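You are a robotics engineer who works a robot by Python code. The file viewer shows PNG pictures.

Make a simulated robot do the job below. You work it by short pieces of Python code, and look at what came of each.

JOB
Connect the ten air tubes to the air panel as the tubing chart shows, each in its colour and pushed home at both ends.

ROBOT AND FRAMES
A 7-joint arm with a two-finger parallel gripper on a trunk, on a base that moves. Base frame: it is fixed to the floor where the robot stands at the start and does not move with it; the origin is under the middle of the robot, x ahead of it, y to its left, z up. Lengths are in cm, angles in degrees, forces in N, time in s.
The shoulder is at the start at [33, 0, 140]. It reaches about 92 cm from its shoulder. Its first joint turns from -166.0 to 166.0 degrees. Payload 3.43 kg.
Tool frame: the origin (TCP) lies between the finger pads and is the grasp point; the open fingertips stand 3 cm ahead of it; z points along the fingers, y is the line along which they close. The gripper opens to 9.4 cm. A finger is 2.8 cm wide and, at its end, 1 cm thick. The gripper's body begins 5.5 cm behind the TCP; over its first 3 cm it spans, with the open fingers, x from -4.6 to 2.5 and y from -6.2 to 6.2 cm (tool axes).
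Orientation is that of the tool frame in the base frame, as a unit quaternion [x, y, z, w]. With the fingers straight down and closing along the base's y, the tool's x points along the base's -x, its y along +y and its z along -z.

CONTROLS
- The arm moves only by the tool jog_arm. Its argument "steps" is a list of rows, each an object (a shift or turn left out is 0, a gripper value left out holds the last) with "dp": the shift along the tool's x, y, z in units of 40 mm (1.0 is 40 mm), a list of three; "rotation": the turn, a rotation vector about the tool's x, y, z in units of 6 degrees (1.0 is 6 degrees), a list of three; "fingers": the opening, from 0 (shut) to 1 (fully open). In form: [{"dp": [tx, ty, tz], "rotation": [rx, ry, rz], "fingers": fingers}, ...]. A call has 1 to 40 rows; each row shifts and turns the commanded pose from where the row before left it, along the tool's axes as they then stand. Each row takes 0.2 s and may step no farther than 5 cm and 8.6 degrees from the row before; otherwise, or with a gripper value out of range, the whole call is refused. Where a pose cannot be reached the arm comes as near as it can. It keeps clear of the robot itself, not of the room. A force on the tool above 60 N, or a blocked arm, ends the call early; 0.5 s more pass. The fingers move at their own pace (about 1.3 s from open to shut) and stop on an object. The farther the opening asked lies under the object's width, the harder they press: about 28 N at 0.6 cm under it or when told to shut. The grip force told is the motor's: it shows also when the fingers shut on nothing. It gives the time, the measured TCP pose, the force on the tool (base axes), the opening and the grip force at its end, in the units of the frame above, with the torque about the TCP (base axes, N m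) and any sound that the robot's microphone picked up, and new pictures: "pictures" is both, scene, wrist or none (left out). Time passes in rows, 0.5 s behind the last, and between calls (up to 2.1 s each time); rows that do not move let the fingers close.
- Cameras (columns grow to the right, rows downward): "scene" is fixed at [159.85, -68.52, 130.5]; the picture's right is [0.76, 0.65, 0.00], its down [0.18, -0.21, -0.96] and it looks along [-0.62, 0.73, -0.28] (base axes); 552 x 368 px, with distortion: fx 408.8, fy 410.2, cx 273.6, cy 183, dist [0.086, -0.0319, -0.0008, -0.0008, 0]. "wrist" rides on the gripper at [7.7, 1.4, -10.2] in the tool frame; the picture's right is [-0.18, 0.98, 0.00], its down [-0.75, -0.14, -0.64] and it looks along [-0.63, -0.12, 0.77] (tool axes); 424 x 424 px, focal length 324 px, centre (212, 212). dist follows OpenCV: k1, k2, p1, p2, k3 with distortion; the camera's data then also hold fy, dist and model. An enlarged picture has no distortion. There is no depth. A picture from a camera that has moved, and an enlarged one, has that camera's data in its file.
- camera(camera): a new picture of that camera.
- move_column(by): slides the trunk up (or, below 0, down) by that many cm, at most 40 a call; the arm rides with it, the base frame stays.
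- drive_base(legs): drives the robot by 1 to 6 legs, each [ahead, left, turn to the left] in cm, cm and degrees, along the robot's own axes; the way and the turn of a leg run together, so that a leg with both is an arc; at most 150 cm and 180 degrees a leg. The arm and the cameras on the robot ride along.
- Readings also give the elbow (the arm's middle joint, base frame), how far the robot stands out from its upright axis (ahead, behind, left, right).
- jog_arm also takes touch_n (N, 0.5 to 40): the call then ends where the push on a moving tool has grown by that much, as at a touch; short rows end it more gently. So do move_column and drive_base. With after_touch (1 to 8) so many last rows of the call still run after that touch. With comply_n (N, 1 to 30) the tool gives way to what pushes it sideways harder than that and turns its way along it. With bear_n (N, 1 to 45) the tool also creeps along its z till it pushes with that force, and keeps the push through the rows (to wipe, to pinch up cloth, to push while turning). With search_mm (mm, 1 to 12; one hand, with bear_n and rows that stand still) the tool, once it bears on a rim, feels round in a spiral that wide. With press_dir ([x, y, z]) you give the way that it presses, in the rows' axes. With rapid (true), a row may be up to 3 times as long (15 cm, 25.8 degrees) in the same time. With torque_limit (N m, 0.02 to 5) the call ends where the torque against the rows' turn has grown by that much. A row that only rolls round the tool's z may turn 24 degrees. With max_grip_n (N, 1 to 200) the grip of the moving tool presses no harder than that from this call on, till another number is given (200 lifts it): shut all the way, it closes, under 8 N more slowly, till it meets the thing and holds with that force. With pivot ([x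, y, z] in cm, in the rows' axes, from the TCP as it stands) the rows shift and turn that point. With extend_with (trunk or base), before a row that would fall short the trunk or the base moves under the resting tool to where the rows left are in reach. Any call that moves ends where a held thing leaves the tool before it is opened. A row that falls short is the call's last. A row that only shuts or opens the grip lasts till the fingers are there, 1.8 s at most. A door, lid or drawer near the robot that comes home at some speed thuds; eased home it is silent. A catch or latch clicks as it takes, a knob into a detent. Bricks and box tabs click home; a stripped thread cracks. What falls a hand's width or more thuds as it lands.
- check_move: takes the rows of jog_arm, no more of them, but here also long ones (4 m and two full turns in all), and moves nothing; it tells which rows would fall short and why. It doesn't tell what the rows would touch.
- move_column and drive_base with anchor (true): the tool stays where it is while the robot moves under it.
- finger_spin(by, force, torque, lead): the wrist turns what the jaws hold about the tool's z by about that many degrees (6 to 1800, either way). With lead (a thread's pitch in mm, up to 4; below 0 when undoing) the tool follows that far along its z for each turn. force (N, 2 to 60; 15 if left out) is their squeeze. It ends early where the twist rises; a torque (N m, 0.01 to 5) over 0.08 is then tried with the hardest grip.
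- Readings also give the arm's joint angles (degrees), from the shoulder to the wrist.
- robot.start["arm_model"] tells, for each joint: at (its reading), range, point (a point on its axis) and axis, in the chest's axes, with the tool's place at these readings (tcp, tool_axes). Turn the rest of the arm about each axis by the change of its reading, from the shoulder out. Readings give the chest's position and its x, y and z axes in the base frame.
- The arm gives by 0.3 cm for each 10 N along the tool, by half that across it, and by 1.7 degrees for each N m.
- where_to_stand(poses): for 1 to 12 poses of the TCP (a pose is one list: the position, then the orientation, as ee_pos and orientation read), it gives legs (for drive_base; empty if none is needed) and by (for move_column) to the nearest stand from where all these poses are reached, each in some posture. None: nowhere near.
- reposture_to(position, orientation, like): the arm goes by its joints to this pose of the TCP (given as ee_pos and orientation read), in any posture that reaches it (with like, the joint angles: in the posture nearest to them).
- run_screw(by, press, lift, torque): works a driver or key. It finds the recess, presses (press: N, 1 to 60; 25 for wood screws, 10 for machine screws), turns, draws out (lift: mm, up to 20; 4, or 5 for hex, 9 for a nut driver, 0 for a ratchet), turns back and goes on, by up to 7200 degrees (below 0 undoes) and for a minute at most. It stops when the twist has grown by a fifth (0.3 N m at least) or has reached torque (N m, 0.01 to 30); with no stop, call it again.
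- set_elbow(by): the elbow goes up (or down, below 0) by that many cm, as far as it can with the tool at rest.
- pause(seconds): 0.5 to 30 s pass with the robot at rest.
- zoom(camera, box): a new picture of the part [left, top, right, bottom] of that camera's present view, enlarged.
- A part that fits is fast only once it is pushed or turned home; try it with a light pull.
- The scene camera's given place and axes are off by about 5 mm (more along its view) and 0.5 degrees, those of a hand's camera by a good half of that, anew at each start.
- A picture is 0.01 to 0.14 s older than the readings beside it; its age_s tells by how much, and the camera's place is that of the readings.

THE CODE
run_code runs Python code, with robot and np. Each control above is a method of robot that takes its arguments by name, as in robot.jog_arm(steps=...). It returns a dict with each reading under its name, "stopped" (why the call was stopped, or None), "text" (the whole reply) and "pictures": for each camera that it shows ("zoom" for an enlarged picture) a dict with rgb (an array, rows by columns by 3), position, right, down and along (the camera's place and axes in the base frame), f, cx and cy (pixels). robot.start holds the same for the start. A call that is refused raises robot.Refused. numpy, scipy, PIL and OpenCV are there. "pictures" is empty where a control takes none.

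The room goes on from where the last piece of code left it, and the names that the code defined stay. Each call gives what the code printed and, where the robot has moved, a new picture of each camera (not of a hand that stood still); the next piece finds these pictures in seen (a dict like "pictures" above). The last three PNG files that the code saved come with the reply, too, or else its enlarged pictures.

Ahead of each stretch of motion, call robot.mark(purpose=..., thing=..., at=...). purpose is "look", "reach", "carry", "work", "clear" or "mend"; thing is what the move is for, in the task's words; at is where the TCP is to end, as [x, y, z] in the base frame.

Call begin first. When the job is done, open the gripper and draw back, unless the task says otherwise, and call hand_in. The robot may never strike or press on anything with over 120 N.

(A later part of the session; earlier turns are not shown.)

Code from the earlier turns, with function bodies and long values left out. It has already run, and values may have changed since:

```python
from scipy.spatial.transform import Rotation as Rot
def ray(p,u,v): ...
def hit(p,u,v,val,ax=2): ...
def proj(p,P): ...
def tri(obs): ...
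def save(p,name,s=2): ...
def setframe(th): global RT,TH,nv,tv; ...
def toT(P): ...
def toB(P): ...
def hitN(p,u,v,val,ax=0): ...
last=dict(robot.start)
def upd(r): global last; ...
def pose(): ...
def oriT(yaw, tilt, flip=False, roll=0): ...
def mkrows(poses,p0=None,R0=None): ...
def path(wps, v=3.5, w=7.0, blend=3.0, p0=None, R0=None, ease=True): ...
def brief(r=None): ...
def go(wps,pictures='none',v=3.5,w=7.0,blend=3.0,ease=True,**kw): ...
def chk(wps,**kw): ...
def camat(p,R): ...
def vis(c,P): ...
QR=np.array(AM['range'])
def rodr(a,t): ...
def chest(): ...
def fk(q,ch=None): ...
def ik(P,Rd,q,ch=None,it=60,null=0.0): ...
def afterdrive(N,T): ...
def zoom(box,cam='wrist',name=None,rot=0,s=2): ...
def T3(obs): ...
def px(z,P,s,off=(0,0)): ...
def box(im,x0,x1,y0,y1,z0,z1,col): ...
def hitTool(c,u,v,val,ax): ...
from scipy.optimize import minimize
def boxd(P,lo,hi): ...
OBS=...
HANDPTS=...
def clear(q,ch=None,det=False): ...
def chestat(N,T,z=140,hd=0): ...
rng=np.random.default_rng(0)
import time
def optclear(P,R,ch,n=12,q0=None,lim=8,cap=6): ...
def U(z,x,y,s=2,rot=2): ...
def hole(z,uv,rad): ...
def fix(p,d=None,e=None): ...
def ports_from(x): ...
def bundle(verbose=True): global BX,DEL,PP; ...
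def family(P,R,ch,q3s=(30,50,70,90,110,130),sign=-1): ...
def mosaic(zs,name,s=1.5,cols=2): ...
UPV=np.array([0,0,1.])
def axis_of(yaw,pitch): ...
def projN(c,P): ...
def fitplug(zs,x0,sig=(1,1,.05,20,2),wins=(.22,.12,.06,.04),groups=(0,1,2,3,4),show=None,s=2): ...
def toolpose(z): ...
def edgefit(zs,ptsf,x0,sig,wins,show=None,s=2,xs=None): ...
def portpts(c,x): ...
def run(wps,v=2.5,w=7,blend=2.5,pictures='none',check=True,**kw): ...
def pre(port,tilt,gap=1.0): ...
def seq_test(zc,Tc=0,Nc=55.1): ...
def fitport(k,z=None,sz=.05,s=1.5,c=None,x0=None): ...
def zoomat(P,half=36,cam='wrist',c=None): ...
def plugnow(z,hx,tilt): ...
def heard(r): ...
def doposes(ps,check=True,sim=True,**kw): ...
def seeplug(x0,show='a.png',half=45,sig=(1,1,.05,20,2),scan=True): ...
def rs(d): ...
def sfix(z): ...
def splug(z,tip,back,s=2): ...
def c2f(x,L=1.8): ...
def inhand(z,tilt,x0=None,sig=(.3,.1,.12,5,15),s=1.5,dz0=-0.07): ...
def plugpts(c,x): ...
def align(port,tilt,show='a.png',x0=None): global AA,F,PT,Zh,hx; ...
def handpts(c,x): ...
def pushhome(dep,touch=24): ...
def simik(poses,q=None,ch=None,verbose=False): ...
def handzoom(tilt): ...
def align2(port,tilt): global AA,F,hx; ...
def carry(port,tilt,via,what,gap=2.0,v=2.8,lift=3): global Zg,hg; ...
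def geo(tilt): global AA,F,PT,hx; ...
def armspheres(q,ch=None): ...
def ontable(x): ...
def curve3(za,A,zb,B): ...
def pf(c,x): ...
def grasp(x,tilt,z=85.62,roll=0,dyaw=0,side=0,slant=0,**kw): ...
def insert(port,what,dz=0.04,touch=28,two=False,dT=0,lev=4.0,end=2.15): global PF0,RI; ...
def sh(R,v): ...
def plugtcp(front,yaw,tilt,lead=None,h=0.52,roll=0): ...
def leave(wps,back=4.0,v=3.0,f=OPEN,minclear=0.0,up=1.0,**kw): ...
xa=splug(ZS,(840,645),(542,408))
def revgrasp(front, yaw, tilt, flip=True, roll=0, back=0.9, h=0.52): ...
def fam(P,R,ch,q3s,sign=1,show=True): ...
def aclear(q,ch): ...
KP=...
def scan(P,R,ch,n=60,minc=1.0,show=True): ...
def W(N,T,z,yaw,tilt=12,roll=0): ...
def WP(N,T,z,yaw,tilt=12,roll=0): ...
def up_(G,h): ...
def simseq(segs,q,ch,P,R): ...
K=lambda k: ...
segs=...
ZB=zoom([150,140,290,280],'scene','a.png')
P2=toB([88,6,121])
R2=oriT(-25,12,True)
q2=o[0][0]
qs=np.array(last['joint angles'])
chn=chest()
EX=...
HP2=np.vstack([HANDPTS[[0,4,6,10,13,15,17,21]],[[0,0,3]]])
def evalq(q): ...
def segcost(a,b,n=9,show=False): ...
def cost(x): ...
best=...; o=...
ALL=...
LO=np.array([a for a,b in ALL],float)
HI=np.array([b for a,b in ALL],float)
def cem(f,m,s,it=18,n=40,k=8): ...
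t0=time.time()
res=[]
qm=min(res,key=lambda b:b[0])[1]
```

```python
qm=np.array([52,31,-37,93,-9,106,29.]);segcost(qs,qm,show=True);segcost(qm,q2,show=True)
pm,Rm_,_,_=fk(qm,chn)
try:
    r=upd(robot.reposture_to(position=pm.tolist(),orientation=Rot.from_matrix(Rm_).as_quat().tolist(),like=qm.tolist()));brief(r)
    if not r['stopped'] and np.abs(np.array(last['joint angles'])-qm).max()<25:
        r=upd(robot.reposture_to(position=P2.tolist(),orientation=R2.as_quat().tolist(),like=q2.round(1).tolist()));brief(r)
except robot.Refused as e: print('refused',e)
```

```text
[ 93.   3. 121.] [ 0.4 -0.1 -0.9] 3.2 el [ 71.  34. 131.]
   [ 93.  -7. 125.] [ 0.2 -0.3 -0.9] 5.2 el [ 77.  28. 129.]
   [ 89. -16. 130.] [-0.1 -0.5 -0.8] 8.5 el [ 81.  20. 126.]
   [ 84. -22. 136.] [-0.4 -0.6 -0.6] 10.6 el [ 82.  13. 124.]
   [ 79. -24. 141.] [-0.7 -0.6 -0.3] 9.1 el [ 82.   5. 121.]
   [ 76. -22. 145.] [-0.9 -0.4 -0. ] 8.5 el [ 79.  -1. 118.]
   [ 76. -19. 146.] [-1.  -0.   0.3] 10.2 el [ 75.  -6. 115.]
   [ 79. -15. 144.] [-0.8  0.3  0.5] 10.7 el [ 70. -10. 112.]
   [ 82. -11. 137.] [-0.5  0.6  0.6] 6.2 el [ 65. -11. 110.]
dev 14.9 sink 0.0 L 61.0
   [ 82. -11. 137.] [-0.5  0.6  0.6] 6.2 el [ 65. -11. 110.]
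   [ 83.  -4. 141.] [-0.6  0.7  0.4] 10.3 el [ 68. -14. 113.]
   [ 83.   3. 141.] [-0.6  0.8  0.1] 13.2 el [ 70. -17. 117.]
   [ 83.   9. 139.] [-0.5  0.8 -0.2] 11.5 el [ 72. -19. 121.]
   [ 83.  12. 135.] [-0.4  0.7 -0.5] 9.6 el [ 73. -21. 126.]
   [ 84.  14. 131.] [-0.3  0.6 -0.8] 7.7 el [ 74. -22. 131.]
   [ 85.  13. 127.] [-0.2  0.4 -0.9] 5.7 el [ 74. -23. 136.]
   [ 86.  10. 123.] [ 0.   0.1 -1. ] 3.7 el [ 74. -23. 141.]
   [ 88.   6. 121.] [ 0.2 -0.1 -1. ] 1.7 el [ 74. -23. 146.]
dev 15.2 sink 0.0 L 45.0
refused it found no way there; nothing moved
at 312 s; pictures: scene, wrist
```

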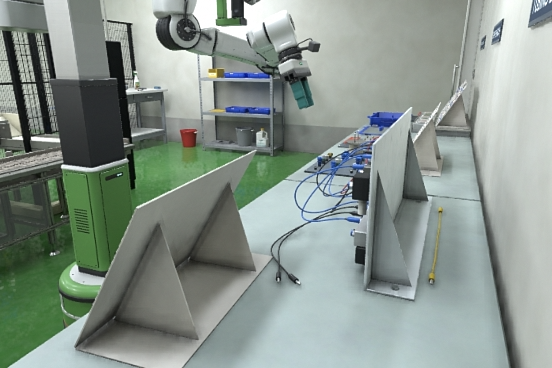

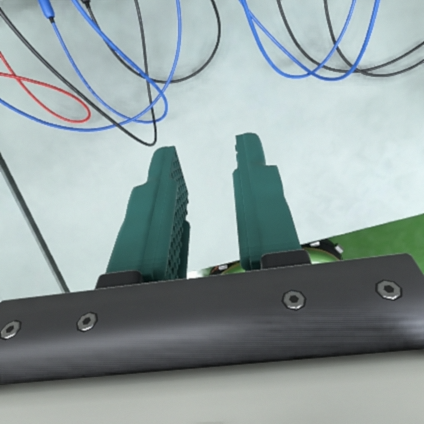

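```python
def segcost(a,b,n=9,show=False):
    ts=np.linspace(0,1,n);E=[evalq(a+(b-a)*t) for t in ts];P=np.array([e[0] for e in E]);d=P[-1]-P[0]
    dev=np.linalg.norm(P-P[0]-ts[:,None]*d,axis=1).max();sink=min(P[0,2],P[-1,2])-P[:,2].min();cl=min(e[2] for e in E[1:-1])
    L=np.linalg.norm(np.diff(P,axis=0),axis=1).sum()
    if show:
        for e,t in zip(E,ts): print('  ',e[0].round(),toT(e[1]).round(1),round(e[2],1),'el',toT(fk(a+(b-a)*t,chn)[2][3]).round())
        print('dev',dev.round(1),'sink',sink.round(1),'L',L.round())
    return L+np.abs(b-a).max()*.25+np.linalg.norm(b-a)*.08+10*max(0,dev-16)+20*max(0,sink-2.5)+20*max(0,4-cl)+max(0,abs(b[5])-88)*2
segcost(qs,qm,show=True)
ps=[]
for t in np.linspace(0,1,26)[1:]:
    p,R,_,_=fk(qs+(qm-qs)*t,chn);ps.append((p,Rot.from_matrix(R),None))
c=robot.check_move(steps=mkrows(ps));print(c['text'])
res=[];t0=time.time()
for x0 in ([0,-10,0,125,0,0,10],[30,25,-20,95,10,70,10],[0,0,0,125,0,-40,10]):
    b=cem(cost,x0,[25,15,25,12,30,25,10],it=22);res.append(b);print(b[0].round(),b[1].round(),round(time.time()-t0))
qm=min(res,key=lambda b:b[0])[1];segcost(qs,qm,show=True);segcost(qm,q2,show=True)
```

```text
[ 93.   3. 121.] [ 0.4 -0.1 -0.9] 3.2 el [ 71.  34. 131.]
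   [ 93.  -7. 125.] [ 0.2 -0.3 -0.9] 5.2 el [ 77.  28. 129.]
   [ 89. -16. 130.] [-0.1 -0.5 -0.8] 8.5 el [ 81.  20. 126.]
   [ 84. -22. 136.] [-0.4 -0.6 -0.6] 10.6 el [ 82.  13. 124.]
   [ 79. -24. 141.] [-0.7 -0.6 -0.3] 9.1 el [ 82.   5. 121.]
   [ 76. -22. 145.] [-0.9 -0.4 -0. ] 8.5 el [ 79.  -1. 118.]
   [ 76. -19. 146.] [-1.  -0.   0.3] 10.2 el [ 75.  -6. 115.]
   [ 79. -15. 144.] [-0.8  0.3  0.5] 10.7 el [ 70. -10. 112.]
   [ 82. -11. 137.] [-0.5  0.6  0.6] 6.2 el [ 65. -11. 110.]
dev 24.5 sink 0.0 L 61.0
every row is in reach
292.0 [ 20.  14. -50. 138. -16. 108.  36.] 9
293.0 [ 29.  21. -37. 141.  -7. 108.  33.] 19
295.0 [ 30.  20. -25. 141. -11. 109.  18.] 29
   [ 93.   3. 121.] [ 0.4 -0.1 -0.9] 3.2 el [ 71.  34. 131.]
   [ 90.  -6. 126.] [ 0.2 -0.4 -0.9] 5.7 el [ 75.  29. 128.]
   [ 85. -12. 131.] [-0.  -0.6 -0.8] 8.1 el [ 78.  24. 124.]
   [ 80. -14. 136.] [-0.3 -0.7 -0.6] 9.8 el [ 78.  19. 120.]
   [ 74. -13. 140.] [-0.5 -0.7 -0.4] 9.1 el [ 78.  13. 116.]
   [ 70.  -9. 141.] [-0.7 -0.7 -0.2] 8.1 el [ 75.   9. 113.]
   [ 66.  -4. 141.] [-0.9 -0.5 -0. ] 5.7 el [ 71.   6. 110.]
   [ 63.   2. 139.] [-0.9 -0.3  0.1] 6.6 el [ 67.   4. 107.]
   [ 59.   8. 136.] [-1.  -0.2  0.2] 4.8 el [ 62.   3. 105.]
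dev 21.5 sink 0.0 L 61.0
   [ 59.   8. 136.] [-1.  -0.2  0.2] 4.8 el [ 62.   3. 105.]
   [ 59.  12. 137.] [-1. -0.  0.] 5.0 el [ 67.   0. 107.]
   [ 60.  15. 136.] [-1.   0.2 -0.1] 5.4 el [ 72.  -4. 111.]
   [ 62.  19. 134.] [-0.9  0.3 -0.4] 4.6 el [ 75.  -8. 115.]
   [ 65.  21. 131.] [-0.7  0.4 -0.6] 4.1 el [ 77. -12. 121.]
   [ 70.  21. 127.] [-0.5  0.4 -0.8] 4.3 el [ 78. -16. 126.]
   [ 76.  18. 124.] [-0.3  0.3 -0.9] 5.3 el [ 78. -19. 133.]
   [ 82.  13. 121.] [-0.   0.1 -1. ] 4.3 el [ 76. -22. 139.]
   [ 88.   6. 121.] [ 0.2 -0.1 -1. ] 1.7 el [ 74. -23. 146.]
dev 16.2 sink 0.0 L 48.0
at 312 s; pictures: scene, wrist
```

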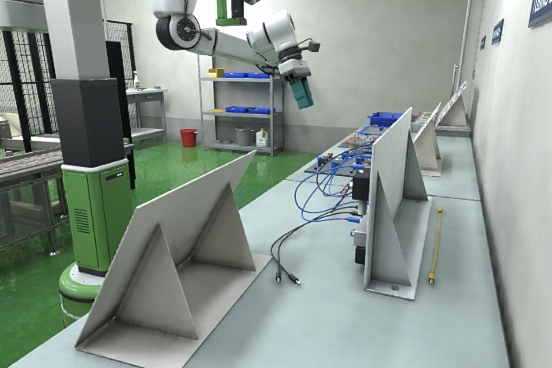

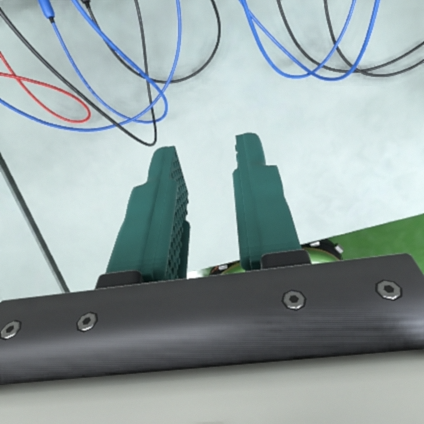

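```python
def cost2(x): return segcost(qs,x[:7],n=7)+segcost(x[:7],x[7:],n=7)+segcost(x[7:],q2,n=7)
res=[];t0=time.time()
for x0 in ([-35,35,45,130,75,20,-30, 35,35,-45,120,-70,20,60],[-15,45,35,120,60,80,-30, 45,40,-45,105,-35,85,50]):
    b=cem(cost2,x0,[15,12,15,10,20,20,6]*2,it=36,n=50,k=10);res.append(b);print(b[0].round(),b[1].round(),round(time.time()-t0))
x=min(res,key=lambda b:b[0])[1];qa_,qb_=x[:7],x[7:]
segcost(qs,qa_,show=True);segcost(qa_,qb_,show=True);segcost(qb_,q2,show=True)
```

```text
161.0 [-50.  13.  27. 112.  56.  88. -21.  52.  36. -58.  90. -39.  87.  54.] 33
161.0 [-47.  15.  27. 112.  57.  88. -34.  46.  37. -57.  87. -34.  88.  41.] 55
   [ 93.   3. 121.] [ 0.4 -0.1 -0.9] 3.2 el [ 71.  34. 131.]
   [ 93.   0. 121.] [ 0.3 -0.2 -0.9] 5.5 el [ 71.  32. 127.]
   [ 94.  -2. 122.] [ 0.2 -0.4 -0.9] 7.3 el [ 71.  30. 123.]
   [ 94.  -4. 123.] [ 0.1 -0.6 -0.8] 9.2 el [ 70.  28. 119.]
   [ 94.  -5. 124.] [ 0.  -0.8 -0.6] 9.6 el [ 69.  25. 116.]
   [ 94.  -5. 124.] [-0.  -0.9 -0.4] 10.3 el [ 68.  22. 112.]
   [ 93.  -4. 125.] [-0.  -1.  -0.2] 11.6 el [ 65.  19. 109.]
   [ 93.  -2. 125.] [-0.  -1.   0.1] 9.9 el [ 63.  16. 107.]
   [ 92.   0. 124.] [ 0.  -0.9  0.4] 3.7 el [ 60.  13. 105.]
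dev 6.5 sink 0.0 L 15.0
   [ 92.   0. 124.] [ 0.  -0.9  0.4] 3.7 el [ 60.  13. 105.]
   [ 92.  -0. 129.] [-0.1 -0.8  0.5] 5.4 el [ 63.  12. 106.]
   [ 91.   0. 134.] [-0.3 -0.7  0.7] 7.0 el [ 65.  11. 107.]
   [ 90.   2. 138.] [-0.4 -0.5  0.8] 6.3 el [ 68.   9. 107.]
   [ 90.   4. 141.] [-0.5 -0.2  0.8] 5.7 el [ 70.   6. 108.]
   [ 90.   6. 142.] [-0.5  0.1  0.8] 5.1 el [ 71.   2. 109.]
   [ 90.   9. 141.] [-0.5  0.4  0.8] 4.6 el [ 71.  -2. 110.]
   [ 92.  10. 138.] [-0.4  0.7  0.6] 4.0 el [ 71.  -6. 111.]
   [ 94.  10. 132.] [-0.3  0.9  0.4] 3.1 el [ 69. -10. 112.]
dev 13.8 sink 0.0 L 34.0
   [ 94.  10. 132.] [-0.3  0.9  0.4] 3.1 el [ 69. -10. 112.]
   [ 92.  14. 133.] [-0.4  0.9  0.1] 7.6 el [ 71. -13. 115.]
   [ 90.  16. 132.] [-0.4  0.9 -0.2] 11.6 el [ 73. -16. 119.]
   [ 89.  17. 130.] [-0.4  0.8 -0.4] 10.8 el [ 74. -18. 123.]
   [ 88.  17. 128.] [-0.3  0.7 -0.7] 9.1 el [ 75. -20. 127.]
   [ 87.  16. 125.] [-0.2  0.5 -0.8] 7.3 el [ 75. -21. 132.]
   [ 87.  13. 123.] [-0.1  0.3 -0.9] 5.4 el [ 75. -22. 136.]
   [ 88.  10. 122.] [ 0.1  0.1 -1. ] 3.6 el [ 75. -23. 141.]
   [ 88.   6. 121.] [ 0.2 -0.1 -1. ] 1.7 el [ 74. -23. 146.]
dev 9.5 sink 0.0 L 26.0
at 312 s; pictures: none, as the robot has not moved
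```

```python
try:
    for qt in (qa_,qb_,q2):
        pm,Rm_,_,_=fk(qt,chn)
        r=upd(robot.reposture_to(position=pm.tolist(),orientation=Rot.from_matrix(Rm_).as_quat().tolist(),like=qt.round(1).tolist()));brief(r)
        if r['stopped'] or np.abs(np.array(last['joint angles'])-qt).max()>25: break
except robot.Refused as e: print('refused',e)
```

```text
refused it found no way there; nothing moved
at 312 s; pictures: scene, wrist
```

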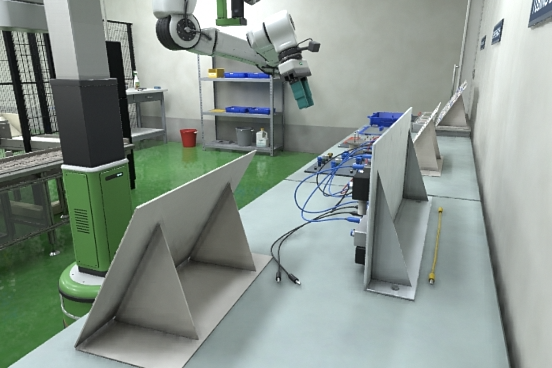

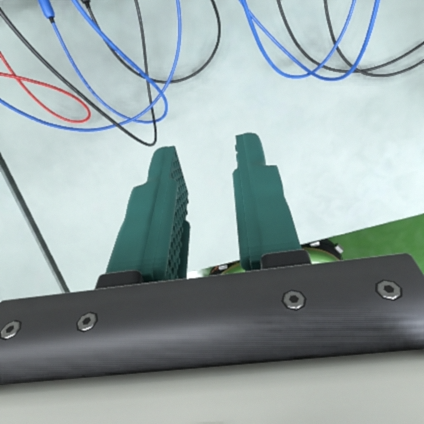

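```python
ps=[]
for t in [.03,.09,.16,.23,.3,.37,.44,.5,.54,.56]:
    p,R,_,_=fk(qs+(qa_-qs)*t,chn);ps.append((p,Rot.from_matrix(R),None))
print((qs+(qa_-qs)*.56).round())
r=doposes(ps)
print(toT(np.array(last['elbow'])),last['chest position'])
```

```text
[-53.  42.  54. 126.  84.  91. -50.]
worst ('hand-panel', 21.7, 9, 10) err 0.03 qend [-61.  55.  69. 126.  77.  75. -47.] qmin [-61.  55.  69. 126.  77.  75. -70.] qmax [-59.  75.  87. 142. 116.  94. -47.] elbow [ 68.  30. 120.]
stopped None | T [ 93.63  -4.8  124.06] | F [ 0.43 -0.97 -0.5 ] | grip 2.61 0.1 | q [-61.3, 55.6, 69.6, 125.6, 76.9, 75.1, -47.4] | t 315.3
[ 68.42  30.86 120.28] [46.33, 19.43, 140.02]
at 315 s; pictures: scene, wrist
```

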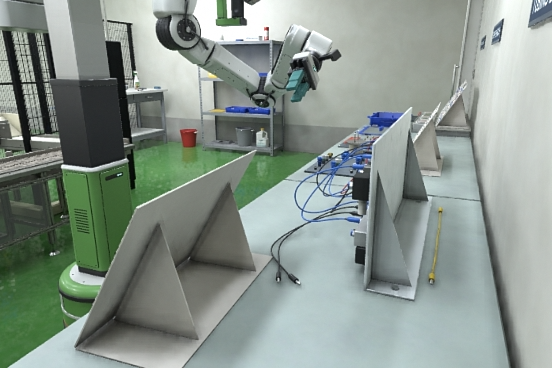

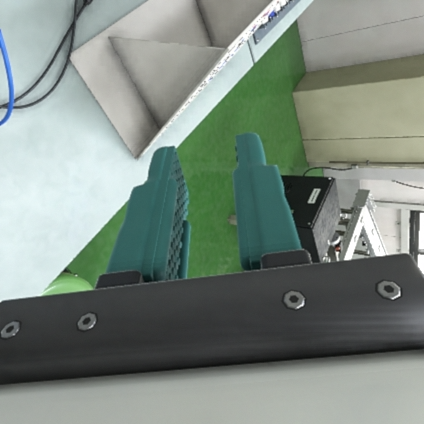

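```python
Wc=robot.camera(camera='wrist')['pictures']['wrist'];Wr=Wc
Zbr=zoom([40,0,240,200],'wrist','a.png')
for uv in [(232,220),(305,262),(332,235),(300,100),(305,165)]: print(uv,toT(hit(fix(Wc),*uv,0)).round())
qs=np.array(last['joint angles']);chn=chest()
res=[]
for x0 in (qb_,[10,25,-15,100,5,88,10]):
    b=cem(cost,x0,[15,12,15,10,15,12,10],it=22);res.append(b);print(b[0].round(),b[1].round())
qm=min(res,key=lambda b:b[0])[1];segcost(qs,qm,show=True);segcost(qm,q2,show=True)
```

```text
(232, 220) [ -56. -132.    0.]
(305, 262) [-210. -214.    0.]
(332, 235) [-259. -303.    0.]
(300, 100) [ -45. -290.    0.]
(305, 165) [-110. -269.    0.]
215.0 [ 41.  19. -40. 130. -15.  89.  23.]
215.0 [ 36.  11. -43. 127. -19.  88.   8.]
   [ 94.  -5. 124.] [-0.  -0.9 -0.5] 8.3 el [ 68.  31. 120.]
   [ 90. -12. 132.] [-0.2 -0.9 -0.3] 9.3 el [ 72.  25. 118.]
   [ 84. -15. 138.] [-0.5 -0.9 -0.1] 11.2 el [ 75.  19. 116.]
   [ 79. -16. 144.] [-0.7 -0.7  0.1] 9.7 el [ 76.  14. 115.]
   [ 74. -13. 147.] [-0.8 -0.5  0.3] 9.7 el [ 75.   8. 113.]
   [ 71. -10. 148.] [-0.9 -0.3  0.4] 8.0 el [ 73.   4. 111.]
   [ 69.  -5. 148.] [-0.9 -0.   0.5] 4.8 el [ 70.   0. 109.]
   [ 68.  -1. 145.] [-0.8  0.2  0.5] 4.9 el [ 66.  -2. 107.]
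   [ 68.   3. 143.] [-0.8  0.4  0.5] 7.0 el [ 62.  -3. 106.]
dev 19.7 sink 0.0 L 54.0
   [ 68.   3. 143.] [-0.8  0.4  0.5] 7.0 el [ 62.  -3. 106.]
   [ 68.   9. 143.] [-0.8  0.6  0.3] 7.3 el [ 66.  -7. 109.]
   [ 69.  14. 142.] [-0.7  0.7  0.1] 6.5 el [ 70. -11. 113.]
   [ 70.  17. 139.] [-0.6  0.7 -0.2] 5.9 el [ 72. -14. 117.]
   [ 73.  20. 135.] [-0.5  0.7 -0.5] 4.0 el [ 74. -17. 122.]
   [ 76.  20. 130.] [-0.4  0.6 -0.7] 6.9 el [ 75. -20. 128.]
   [ 79.  17. 126.] [-0.2  0.4 -0.9] 6.5 el [ 75. -22. 134.]
   [ 84.  13. 122.] [ 0.   0.2 -1. ] 4.1 el [ 75. -23. 140.]
   [ 88.   6. 121.] [ 0.2 -0.1 -1. ] 1.7 el [ 74. -23. 146.]
dev 16.0 sink 0.0 L 47.0
at 315 s; pictures: a.png
```

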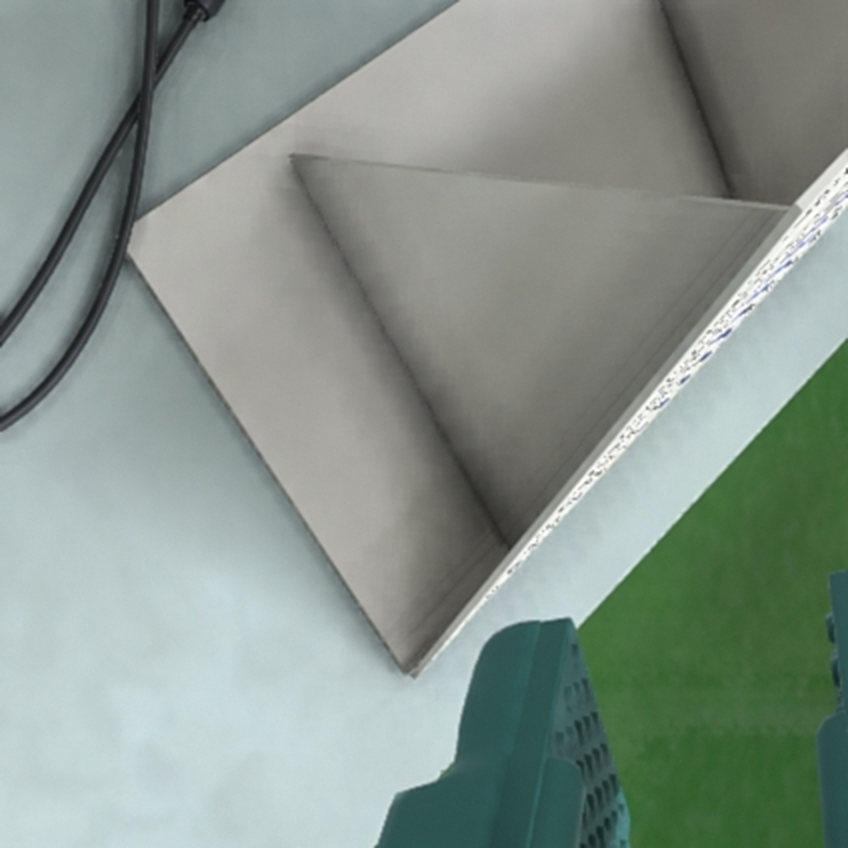

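```python
segcost(qs,qa_,show=True)
try:
    for qt in (qa_,qb_,q2):
        pm,Rm_,_,_=fk(qt,chest())
        r=upd(robot.reposture_to(position=pm.tolist(),orientation=Rot.from_matrix(Rm_).as_quat().tolist(),like=qt.round(1).tolist()));brief(r)
        if r['stopped'] or np.abs(np.array(last['joint angles'])-qt).max()>25: break
except robot.Refused as e: print('refused',e)
```

```text
[ 94.  -5. 124.] [-0.  -0.9 -0.5] 8.3 el [ 68.  31. 120.]
   [ 94.  -5. 125.] [-0.  -0.9 -0.4] 8.9 el [ 68.  29. 118.]
   [ 94.  -5. 126.] [-0.  -1.  -0.3] 9.6 el [ 68.  27. 115.]
   [ 94.  -5. 127.] [-0.  -1.  -0.2] 10.2 el [ 67.  24. 113.]
   [ 94.  -4. 127.] [-0.  -1.  -0.1] 11.1 el [ 66.  22. 111.]
   [ 94.  -3. 127.] [-0. -1.  0.] 12.3 el [ 65.  20. 109.]
   [ 94.  -2. 127.] [-0.  -1.   0.1] 10.8 el [ 64.  17. 108.]
   [ 93.  -1. 125.] [ 0.  -1.   0.3] 7.4 el [ 62.  15. 106.]
   [ 92.   0. 124.] [ 0.  -0.9  0.4] 3.7 el [ 60.  13. 105.]
dev 4.1 sink 0.0 L 10.0
refused it found no way there; nothing moved
at 315 s; pictures: scene, wrist
```

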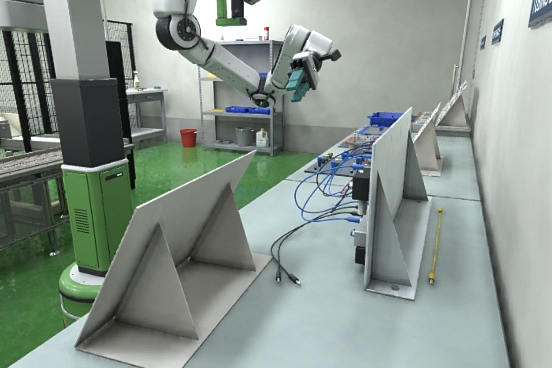

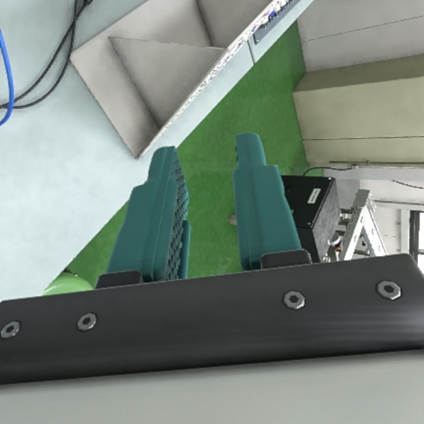

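```python
try:
    r=robot.reposture_to(position=last['ee_pos'],orientation=last['orientation'],like=last['joint angles']);upd(r);brief(r);print(r['text'][:500])
except robot.Refused as e: print('refused',e)
pm,Rm_,_,_=fk(qa_,chest());Rq=Rot.from_matrix(Rm_)
print(robot.where_to_stand(poses=[pm.tolist()+Rq.as_quat().tolist()])['text'][:400])
p,R=pose()
print(robot.check_move(steps=mkrows([(pm,Rq,None)]))['text'])
print(robot.check_move(steps=mkrows([(P2,R2,None)]))['text'])
```

```text
stopped None | T [ 93.76  -4.72 124.05] | F [-0.15  1.2  -0.3 ] | grip 2.61 0.1 | q [-64.0, 65.4, 76.7, 125.3, 71.0, 64.9, -44.5] | t 316.4
time_s: 316.4
ee_pos: [90.92, 23.37, 124.05]
orientation: [0.869, 0.051, 0.114, 0.478]
contact_force: [-0.5, 1.1, -0.3]
moment: [0.0, 0.02, 0.01]
grip_width: 2.61
finger_force: 0.1
joint angles: [-64.0, 65.4, 76.7, 125.3, 71.0, 64.9, -44.5]
elbow: [55.33, 52.72, 125.21]
trunk travel left (down, up): [-59.3, 1.7]
robot x, y, heading: [14.59, 9.55, 17.2]
stands out: [86.8, 45.0, 37.4, 34.1]
chest position: [46.32, 19.46, 139.77]
chest axes: [[0.9553, 0.2957, -0.0002], [-0.2957, 0.9553, -0.0001], [
legs: []
by: 0.0
every row is in reach
every row is in reach
at 316 s; pictures: scene, wrist
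```

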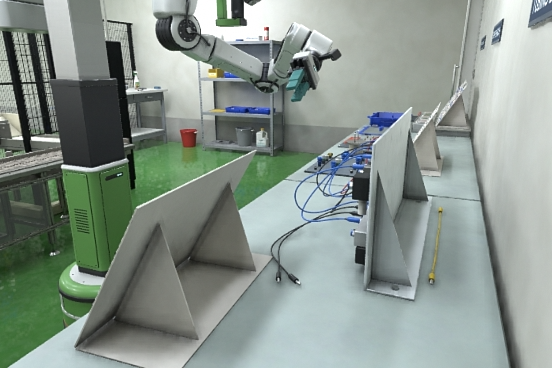

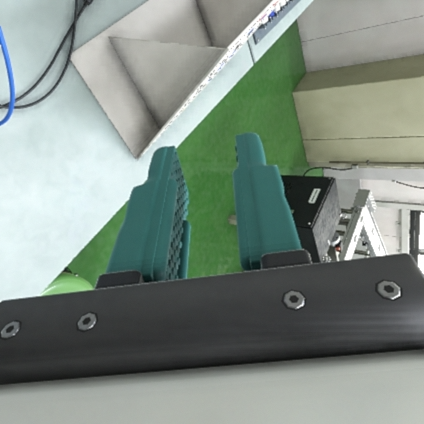

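```python
qs=np.array(last['joint angles']);chn=chest()
def fkposes(qa,qb,n): 
    out=[]
    for t in np.linspace(0,1,n+1)[1:]:
        p,R,_,_=fk(qa+(qb-qa)*t,chn);out.append((p,Rot.from_matrix(R),None))
    return out
def trace(ps,q,every=4):
    for i,(p,R,f) in enumerate(ps):
        q,e,a,pts=ik(p,R,q,chn,it=25)
        if i%every==every-1 or i==len(ps)-1: print(i,q.round().astype(int),'err',round(max(e,a),1),toT(p).round(),toT(R.as_matrix()[:,2]).round(1),'el',toT(pts[3]).round(),'wr',toT(pts[5]).round(),round(evalq(q)[2],1))
    return q
ps=fkposes(qs,qa_,12)+fkposes(qa_,qb_,20)+fkposes(qb_,q2,20)
q=trace(ps,qs)
```

```text
3 [-62  58  69 120  59  63 -36] err 0.0 [ 94.  -6. 128.] [-0.  -1.  -0.2] el [ 68.  32. 121.] wr [ 95.  14. 133.] 7.8
7 [-65  46  65 115  49  66 -27] err 0.0 [ 94.  -3. 128.] [-0.  -1.   0.1] el [ 65.  29. 115.] wr [ 95.  17. 127.] 11.1
11 [-75  31  68 111  42  72 -20] err 0.0 [ 92.   0. 124.] [ 0.  -0.9  0.4] el [ 59.  23. 109.] wr [ 92.  19. 116.] 3.5
15 [-59  31  53 105  24  78  -3] err 0.0 [ 91.   0. 132.] [-0.2 -0.8  0.6] el [ 63.  21. 109.] wr [ 96.  16. 119.] 6.3
19 [-43  32  40  99   5  84  15] err 0.0 [ 90.   2. 138.] [-0.4 -0.4  0.8] el [ 68.  18. 110.] wr [ 99.  11. 122.] 7.1
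23 [-29  33  30  93 -16  91  33] err 0.0 [ 89.   6. 142.] [-0.5  0.   0.8] el [ 71.  14. 111.] wr [100.   5. 124.] 5.8
27 [-15  33  21  88 -37  99  48] err 0.0 [ 91.  10. 140.] [-0.5  0.5  0.7] el [ 73.   9. 111.] wr [101.  -1. 125.] 4.2
31 [ -1  30  15  83 -61 110  61] err 0.0 [ 94.  11. 132.] [-0.3  0.9  0.4] el [ 72.   4. 110.] wr [100.  -7. 123.] 2.1
35 [  9  35  -2  91 -72 115  69] err 0.2 [ 91.  15. 132.] [-0.4  0.9 -0. ] el [ 74.   1. 112.] wr [ 99.  -3. 133.] 6.5
39 [ 25  42 -29 100 -80 115  74] err 0.0 [ 88.  17. 129.] [-0.4  0.8 -0.5] el [ 75.  -5. 114.] wr [ 96.   1. 139.] 9.6
43 [ 37  51 -48 108 -89 115  78] err 0.0 [ 87.  16. 126.] [-0.2  0.6 -0.8] el [ 76. -11. 118.] wr [ 92.   5. 142.] 11.5
47 [ 46  61 -62 116 -99 115  82] err 0.0 [ 87.  12. 122.] [-0.   0.2 -1. ] el [ 76. -17. 123.] wr [ 88.   7. 142.] 10.9
51 [  53   70  -72  124 -111  115   86] err 0.0 [ 88.   6. 121.] [ 0.2 -0.1 -1. ] el [ 74. -21. 128.] wr [ 84.   8. 141.] 8.7
at 316 s; pictures: none, as the robot has not moved
```

```python
dense=fkposes(qs,qa_,30)+fkposes(qa_,qb_,60)+fkposes(qb_,q2,60)
n=len(dense);lift=2.0*np.sin(np.pi*np.arange(1,n+1)/n)
dense=[(p+UPV*l,R,None) for (p,R,f),l in zip(dense,lift)]
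ps=path(dense,v=3.5,w=7.6,blend=2.0);print(len(ps))
q=trace(ps,qs,6)
c=robot.check_move(steps=mkrows(ps if len(ps)<=40 else ps[1::2][:39]+ps[-1:]));print(c['text'])
if 'every row' in c['text']:
    r=doposes(ps,sim=False,check=False);print(toT(np.array(last['elbow'])))
```

```text
47
5 [-66  45  65 115  47  66 -27] err 0.0 [ 94.  -3. 129.] [-0.  -1.   0.1] el [ 64.  28. 115.] wr [ 95.  18. 126.] 11.5
11 [-56  32  50 105  22  77  -2] err 0.0 [ 91.   0. 134.] [-0.2 -0.7  0.6] el [ 64.  21. 110.] wr [ 96.  15. 121.] 8.2
17 [-33  34  31  97  -8  85  26] err 0.0 [ 89.   4. 143.] [-0.5 -0.2  0.8] el [ 71.  16. 111.] wr [100.   8. 126.] 7.2
23 [-13  34  19  89 -36  96  49] err 0.0 [ 91.  10. 142.] [-0.5  0.5  0.7] el [ 73.   9. 111.] wr [101.  -0. 127.] 5.3
29 [  2  33  10  86 -63 110  66] err 0.0 [ 93.  12. 134.] [-0.3  0.9  0.3] el [ 73.   3. 111.] wr [100.  -6. 128.] 4.5
35 [ 24  43 -26  99 -78 115  75] err 0.1 [ 89.  17. 131.] [-0.4  0.8 -0.5] el [ 76.  -5. 115.] wr [ 96.   1. 140.] 9.6
41 [ 43  59 -58 114 -96 115  82] err 0.0 [ 87.  13. 124.] [-0.1  0.3 -0.9] el [ 76. -15. 122.] wr [ 89.   7. 143.] 11.2
46 [  53   70  -72  124 -111  115   86] err 0.0 [ 88.   6. 121.] [ 0.2 -0.1 -1. ] el [ 74. -21. 128.] wr [ 84.   8. 141.] 8.7
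every row is in reach
stopped None | T [ 87.79   5.96 120.75] | F [-0.25  1.23 -0.2 ] | grip 2.61 0.1 | q [55.2, 86.3, -82.7, 123.7, -101.1, 98.6, 91.4] | t 326.9
[ 74.02 -23.07 137.57]
at 327 s; pictures: scene, wrist
```

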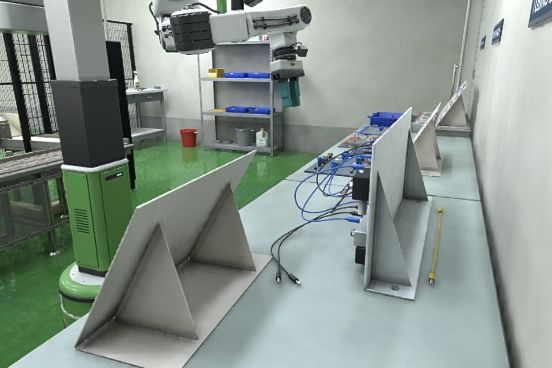

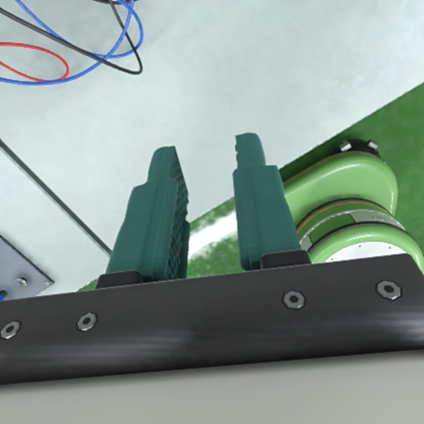

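```python
Wc=seen['wrist'];zb=zoom([270,110,424,270],'wrist','a.png')
bx,by,hd=last['robot x, y, heading'];bc=toT(np.array([bx,by,0]));print('base centre',bc,last['stands out'])
for uv in [(362,140),(378,147),(343,147),(397,185),(385,160),(350,152),(290,178),(395,215),(420,245)]:
    print(uv,[(toT(hit(fix(Wc),*uv,zz))-bc).round(1) for zz in (5,15,25)])
```

```text
base centre [16.77  4.78  0.  ] [78.0, 45.0, 34.7, 35.5]
(362, 140) [array([ 16.1, -26.6,   5. ]), array([ 20.8, -24.7,  15. ]), array([ 25.4, -22.8,  25. ])]
(378, 147) [array([ 10. , -30.5,   5. ]), array([ 15.1, -28.3,  15. ]), array([ 20.2, -26.1,  25. ])]
(343, 147) [array([ 17.7, -19.4,   5. ]), array([ 22.2, -18. ,  15. ]), array([ 26.7, -16.7,  25. ])]
(397, 185) [array([ -9.8, -30.7,   5. ]), array([ -3.1, -28.5,  15. ]), array([  3.6, -26.3,  25. ])]
(385, 160) [array([  3.3, -30.8,   5. ]), array([  9. , -28.5,  15. ]), array([ 14.6, -26.3,  25. ])]
(350, 152) [array([ 14.2, -20.8,   5. ]), array([ 19. , -19.3,  15. ]), array([ 23.8, -17.9,  25. ])]
(290, 178) [array([17.8,  4.2,  5. ]), array([22.4,  3.7, 15. ]), array([26.9,  3.1, 25. ])]
(395, 215) [array([-23. , -24.9,   5. ]), array([-15.3, -23.1,  15. ]), array([ -7.6, -21.4,  25. ])]
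(420, 245) [array([-44.3, -28.5,   5. ]), array([-34.9, -26.4,  15. ]), array([-25.5, -24.4,  25. ])]
at 327 s; pictures: a.png
```

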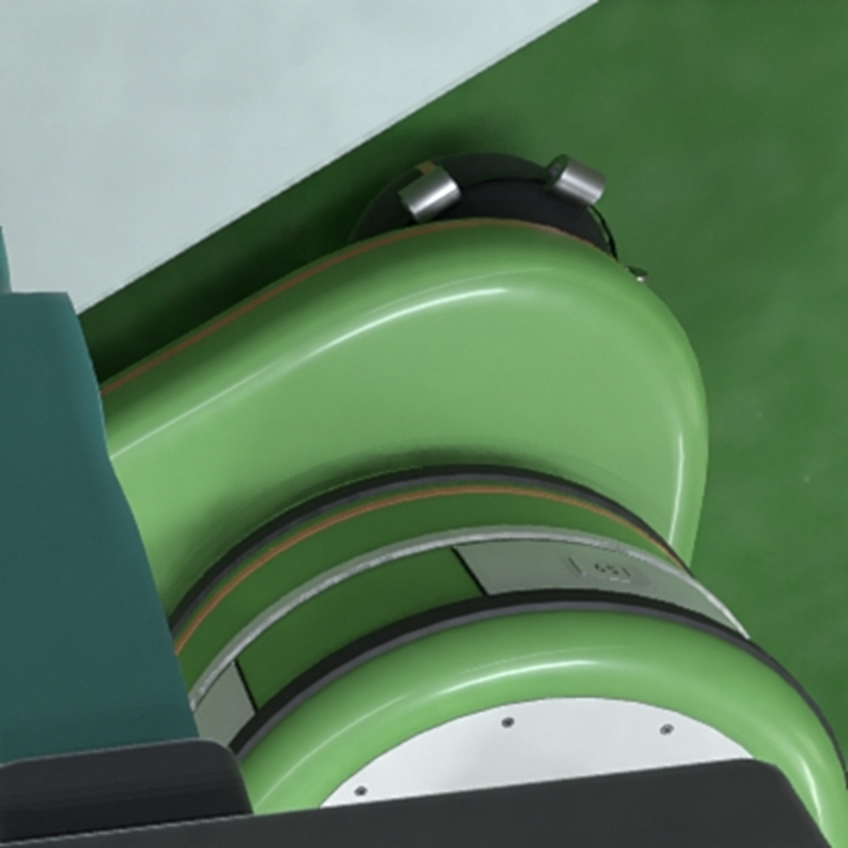

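```python
robot.mark(purpose='reach',thing='free end of the black air tube from VALVE 4 A',at=KP['A'][0].tolist())
r=upd(robot.drive_base(legs=[[25.3,-52.5,0]]));brief(r);print(toT(np.array(last['chest position'])),last['robot x, y, heading'],heard(r))
ZS=zoom([266,258,311,288],'scene','b.png')
```

```text
stopped None | T [113.01 -47.02 120.76] | F [-0.38  0.12 -0.2 ] | grip 2.61 0.0 | q [55.1, 86.3, -82.6, 123.6, -101.0, 98.7, 91.4] | t 330.3
[ 75.34 -47.96 139.34] [54.63, -32.89, 16.6] []
at 330 s; pictures: scene, wrist, b.png
```

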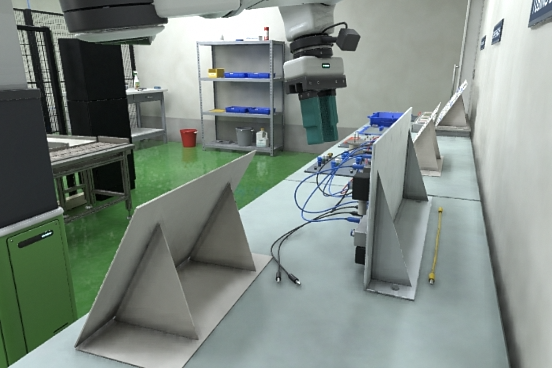

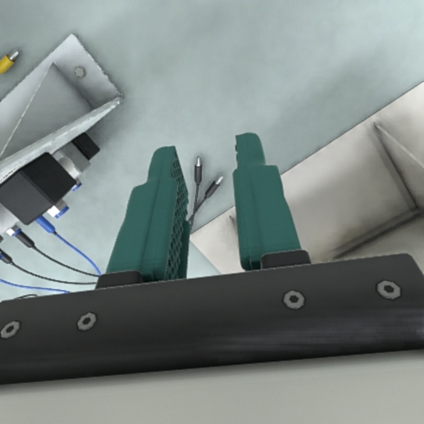

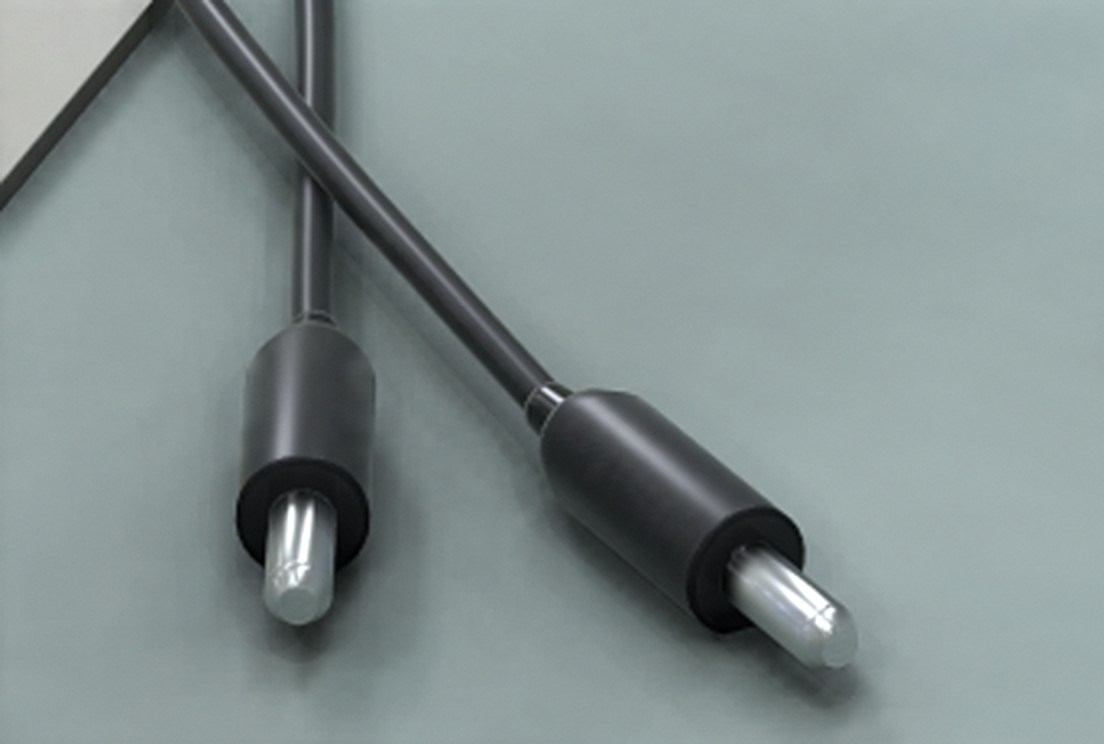

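```python
Wc=seen['wrist']
tip=toT(hit(*U(sfix(ZB),742,697,2,0),85.3));print('brace tip',tip,toT(hit(*U(fix(Zbr),292,157,2,0),85.3)))
def hitT(c,u,v,T):
    o=toT(np.array(c['position']));p=toT(hit(c,u,v,85));return o+(p-o)*(T-o[1])/(p[1]-o[1])
print('apex',hitT(*U(sfix(ZB),598,226,2,0),tip[1]),'corner',hitT(*U(sfix(ZB),745,54,2,0),-28.5), 'foot corner',toT(hit(*U(sfix(ZB),832,622,2,0),85.3)))
print('brace2 tip',toT(hit(fix(Wc),375,123,85.3)),'panel foot',toT(hit(fix(Wc),74,34,85.4)))
za=zoom([170,140,250,220],'wrist','a.png')
plugpts.ahead=True
print(ontable(seeplug(xa,show='b.png',sig=(1,1,.3,20,4),half=36)),xa)
p,R=pose();chS=chest()
for q,c in fam(p,R,chS,(-83,-92,-98),show=True):
    simseq([('toA',[W(108,-40,106,-33),up_(KP['A'],8),K('A')])]+segs[1:],q,chS,p,R)
```

```text
brace tip [ 95.5  -36.94  85.3 ] [ 95.72 -37.    85.3 ]
apex [ 89.25 -36.94 105.67] corner [ 92.13 -28.5  111.54] foot corner [ 96.3  -28.88  85.3 ]
brace2 tip [ 96.63 -62.16  85.3 ] panel foot [129.41 -35.41  85.4 ]
plug [105.72 -37.7   84.74 -38.32   1.8 ] 67 / 75
[105.92 -37.93  85.55 -38.32   1.8 ] [105.51 -37.99  85.62 -37.13   0.  ]
    [  55   87  -83  124 -101   98   92] ('panel', 18.4, 22) elbow [ 99. -77. 138.] 
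    [ 55 100 -92 124 -95  83  94] ('panel', 18.4, 22) elbow [ 99. -76. 146.] 
    [ 55 109 -98 124 -91  74  94] ('panel', 18.4, 22) elbow [ 99. -75. 151.] 
toA arm ('chart8', 2.4, 19, 12, 15) hand ('chartg1', 2.5, 14) err 0.0 q [  41   58 -120  112 -142   86  122] el [100. -66. 118.] 
      min [  41   58 -120  112 -142   86   93] max [  55   86  -84  127 -102   98  123]
PF arm ('chart8', 2.3, 19, 0, 19) hand ('cyl', 0.2, 18) err 0.0 q [  -6   73  -85   85 -119   94   89] el [110. -41. 129.] 
      min [  -7   59 -119   85 -141   87   89] max [  41   73  -85  125 -117  107  122]
toC arm ('chart8', -0.0, 5, 19, 20) hand ('chartg1', 0.3, 17) err 0.0 q [  42   52 -117  111 -139   96  142] el [ 98. -64. 115.] 
      min [  -6   52 -117   86 -139   95   90] max [  42   76  -82  124 -115  112  143]
CF arm ('chart8', 0.4, 5, 0, 15) hand ('chartg1', 0.3, 0) err 0.0 q [  14   73  -90  105 -118   94   89] el [111. -53. 129.] 
      min [  13   52 -116  105 -139   94   89] max [  42   73  -90  126 -118  107  142]
toA arm ('chart8', 2.4, 19, 12, 15) hand ('chartg1', 2.5, 14) err 0.0 q [  32   67 -125  111 -136   77  133] el [105. -63. 123.] 
      min [  32   67 -125  111 -136   77   96] max [ 55 100 -93 127 -96  84 134]
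PF arm ('chart8', 2.3, 19, 0, 19) hand ('cyl', 0.2, 18) err 0.0 q [  -7   82  -95   84 -110   85   93] el [111. -40. 134.] 
      min [  -8   68 -124   84 -135   78   93] max [  32   83  -95  124 -109   93  133]
toC arm ('chart8', 2.0, 19, 17, 20) hand ('chartg1', 0.3, 17) err 0.0 q [  32   63 -123  109 -130   85  153] el [104. -62. 121.] 
      min [  -7   63 -123   86 -130   85   93] max [  32   86  -92  123 -106   97  155]
CF arm ('chart8', 2.0, 19, 0, 15) hand ('chartg1', 0.3, 0) err 0.0 q [  11   85 -100  104 -110   82   95] el [112. -52. 135.] 
      min [  10   64 -122  104 -129   82   95] max [  32   85 -100  125 -110   92  154]
toA arm ('chart8', 2.4, 19, 12, 15) hand ('chartg1', 2.5, 14) err 0.0 q [  27   73 -129  111 -132   72  139] el [108. -61. 126.] 
      min [  27   73 -129  111 -132   72   97] max [ 53 108 -99 126 -92  77 140]
PF arm ('chart8', 2.3, 19, 0, 19) hand ('cyl', 0.2, 18) err 0.0 q [  -8   87 -102   84 -104   79   94] el [112. -39. 137.] 
      min [  -9   74 -128   84 -131   73   94] max [  27   91 -101  123 -104   85  139]
toC arm ('chart8', 2.0, 19, 17, 20) hand ('chartg1', 0.3, 17) err 0.0 q [  25   70 -127  109 -125   77  159] el [107. -60. 124.] 
      min [  -8   70 -127   85 -125   77   95] max [  26   93  -99  122 -100   88  161]
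CF arm ('chart8', 2.0, 19, 0, 15) hand ('chartg1', 0.3, 0) err 0.0 q [   9   92 -107  104 -104   74   97] el [112. -51. 140.] 
      min [   8   71 -127  104 -124   74   97] max [  25   93 -107  125 -104   83  160]
at 330 s; pictures: a.png, b.png
```

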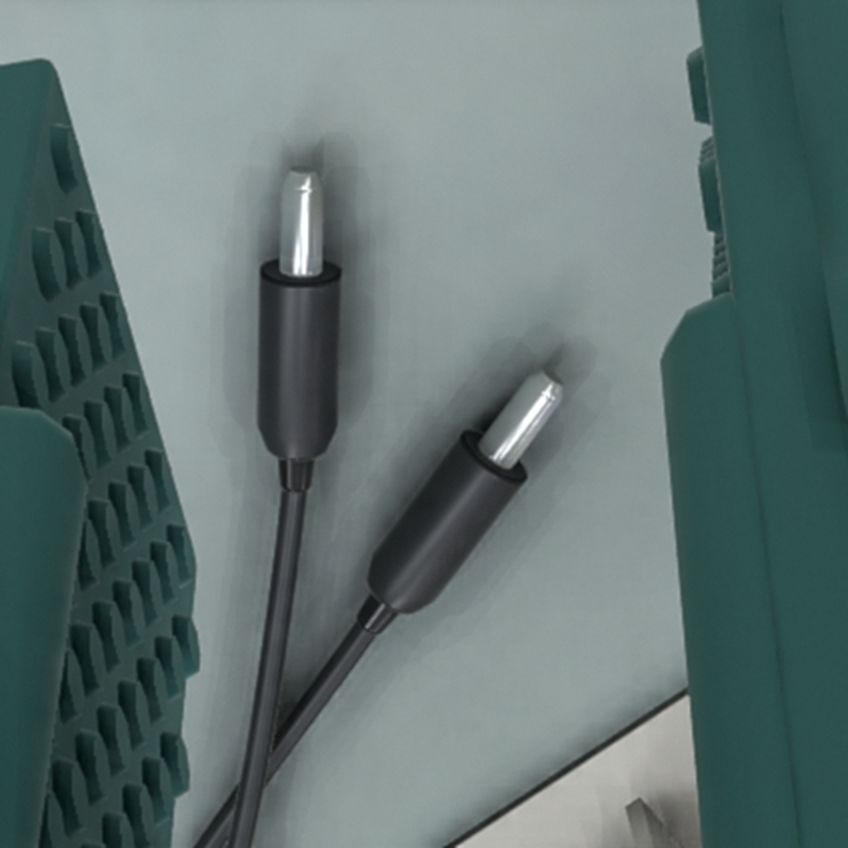

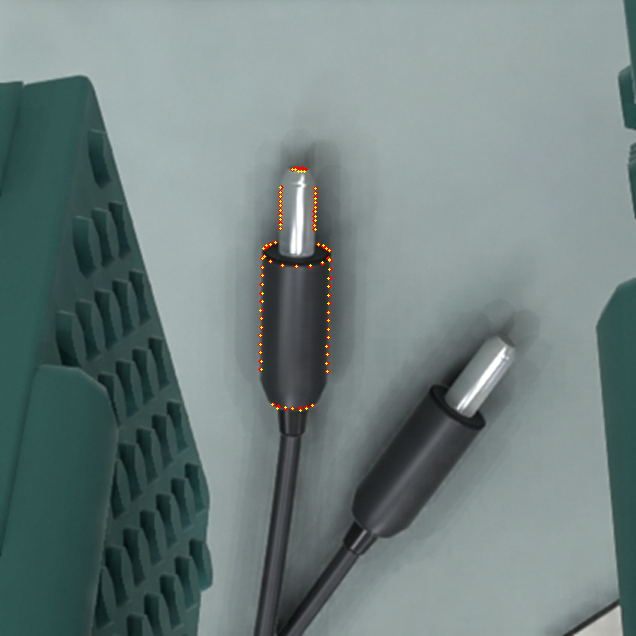

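```python
for k in ['chartg0','chartg1','chartg2','chartg3']: OBS.pop(k,None)
for i,(z0,z1) in enumerate([(85,88),(88,91),(91,94),(94,97),(97,100),(100,103),(103,106)]):
    n_=95.8-(z0-85.3)*(6.3/20.4)
    OBS['brace%d'%i]=([84,-37.4,85],[n_,-36.5,z1]);OBS['braceR%d'%i]=([84,-63,85],[n_+.5,-61.7,z1])
for i in range(9): OBS.pop('chart%d'%i)
for i in range(18):
    t0_,t1_=i/18,(i+1)/18
    OBS['chart%d'%i]=([77.3+14.5*t0_,-72,85+26.6*t0_],[77.9+14.5*t1_,-28.4,85+26.6*t1_])
r=upd(robot.set_elbow(by=12));brief(r)
xa=np.array([105.65,-37.95,85.6,-38,0]);G=plugtcp(xa[:3],xa[3],12);NARROW=0.185
ps=path([(toB([108,-40,106]),oriT(-33,12,True),NARROW),(G[0]+UPV*8,G[1],NARROW),(G[0]+UPV*4,G[1],NARROW)],v=3,blend=2.5)
simik(ps)
if simik.worst[1]>2:
    r=doposes(ps,sim=False)
    x=ontable(seeplug(xa,sig=(1,1,.3,20,4),half=70));print(x)
    zoom([230,110,380,290],'scene','b.png')
```

```text
stopped None | T [112.94 -46.73 120.83] | F [-0.13 -0.07  0.2 ] | grip 2.61 0.1 | q [55.0, 104.4, -94.6, 123.4, -92.5, 79.2, 94.1] | t 331.4
worst ('arm-chart17', 3.4, 12, 13) err 0.03 qend [  31.   73. -124.  116. -131.   78.  136.] qmin [  31.   73. -124.  116. -131.   78.   97.] qmax [ 54. 104. -96. 126. -94.  81. 137.] elbow [107. -63. 127.]
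stopped None | T [104.03 -36.64  92.29] | F [0.  0.  0.3] | grip 1.74 0.0 | q [31.6, 71.9, -123.7, 115.0, -131.4, 77.8, 134.9] | t 335.1
plug [105.75 -37.62  84.67 -37.9   -1.86] 64 / 75
[105.84 -37.79  85.55 -37.9   -1.86]
at 335 s; pictures: scene, wrist, a.png, b.png
```

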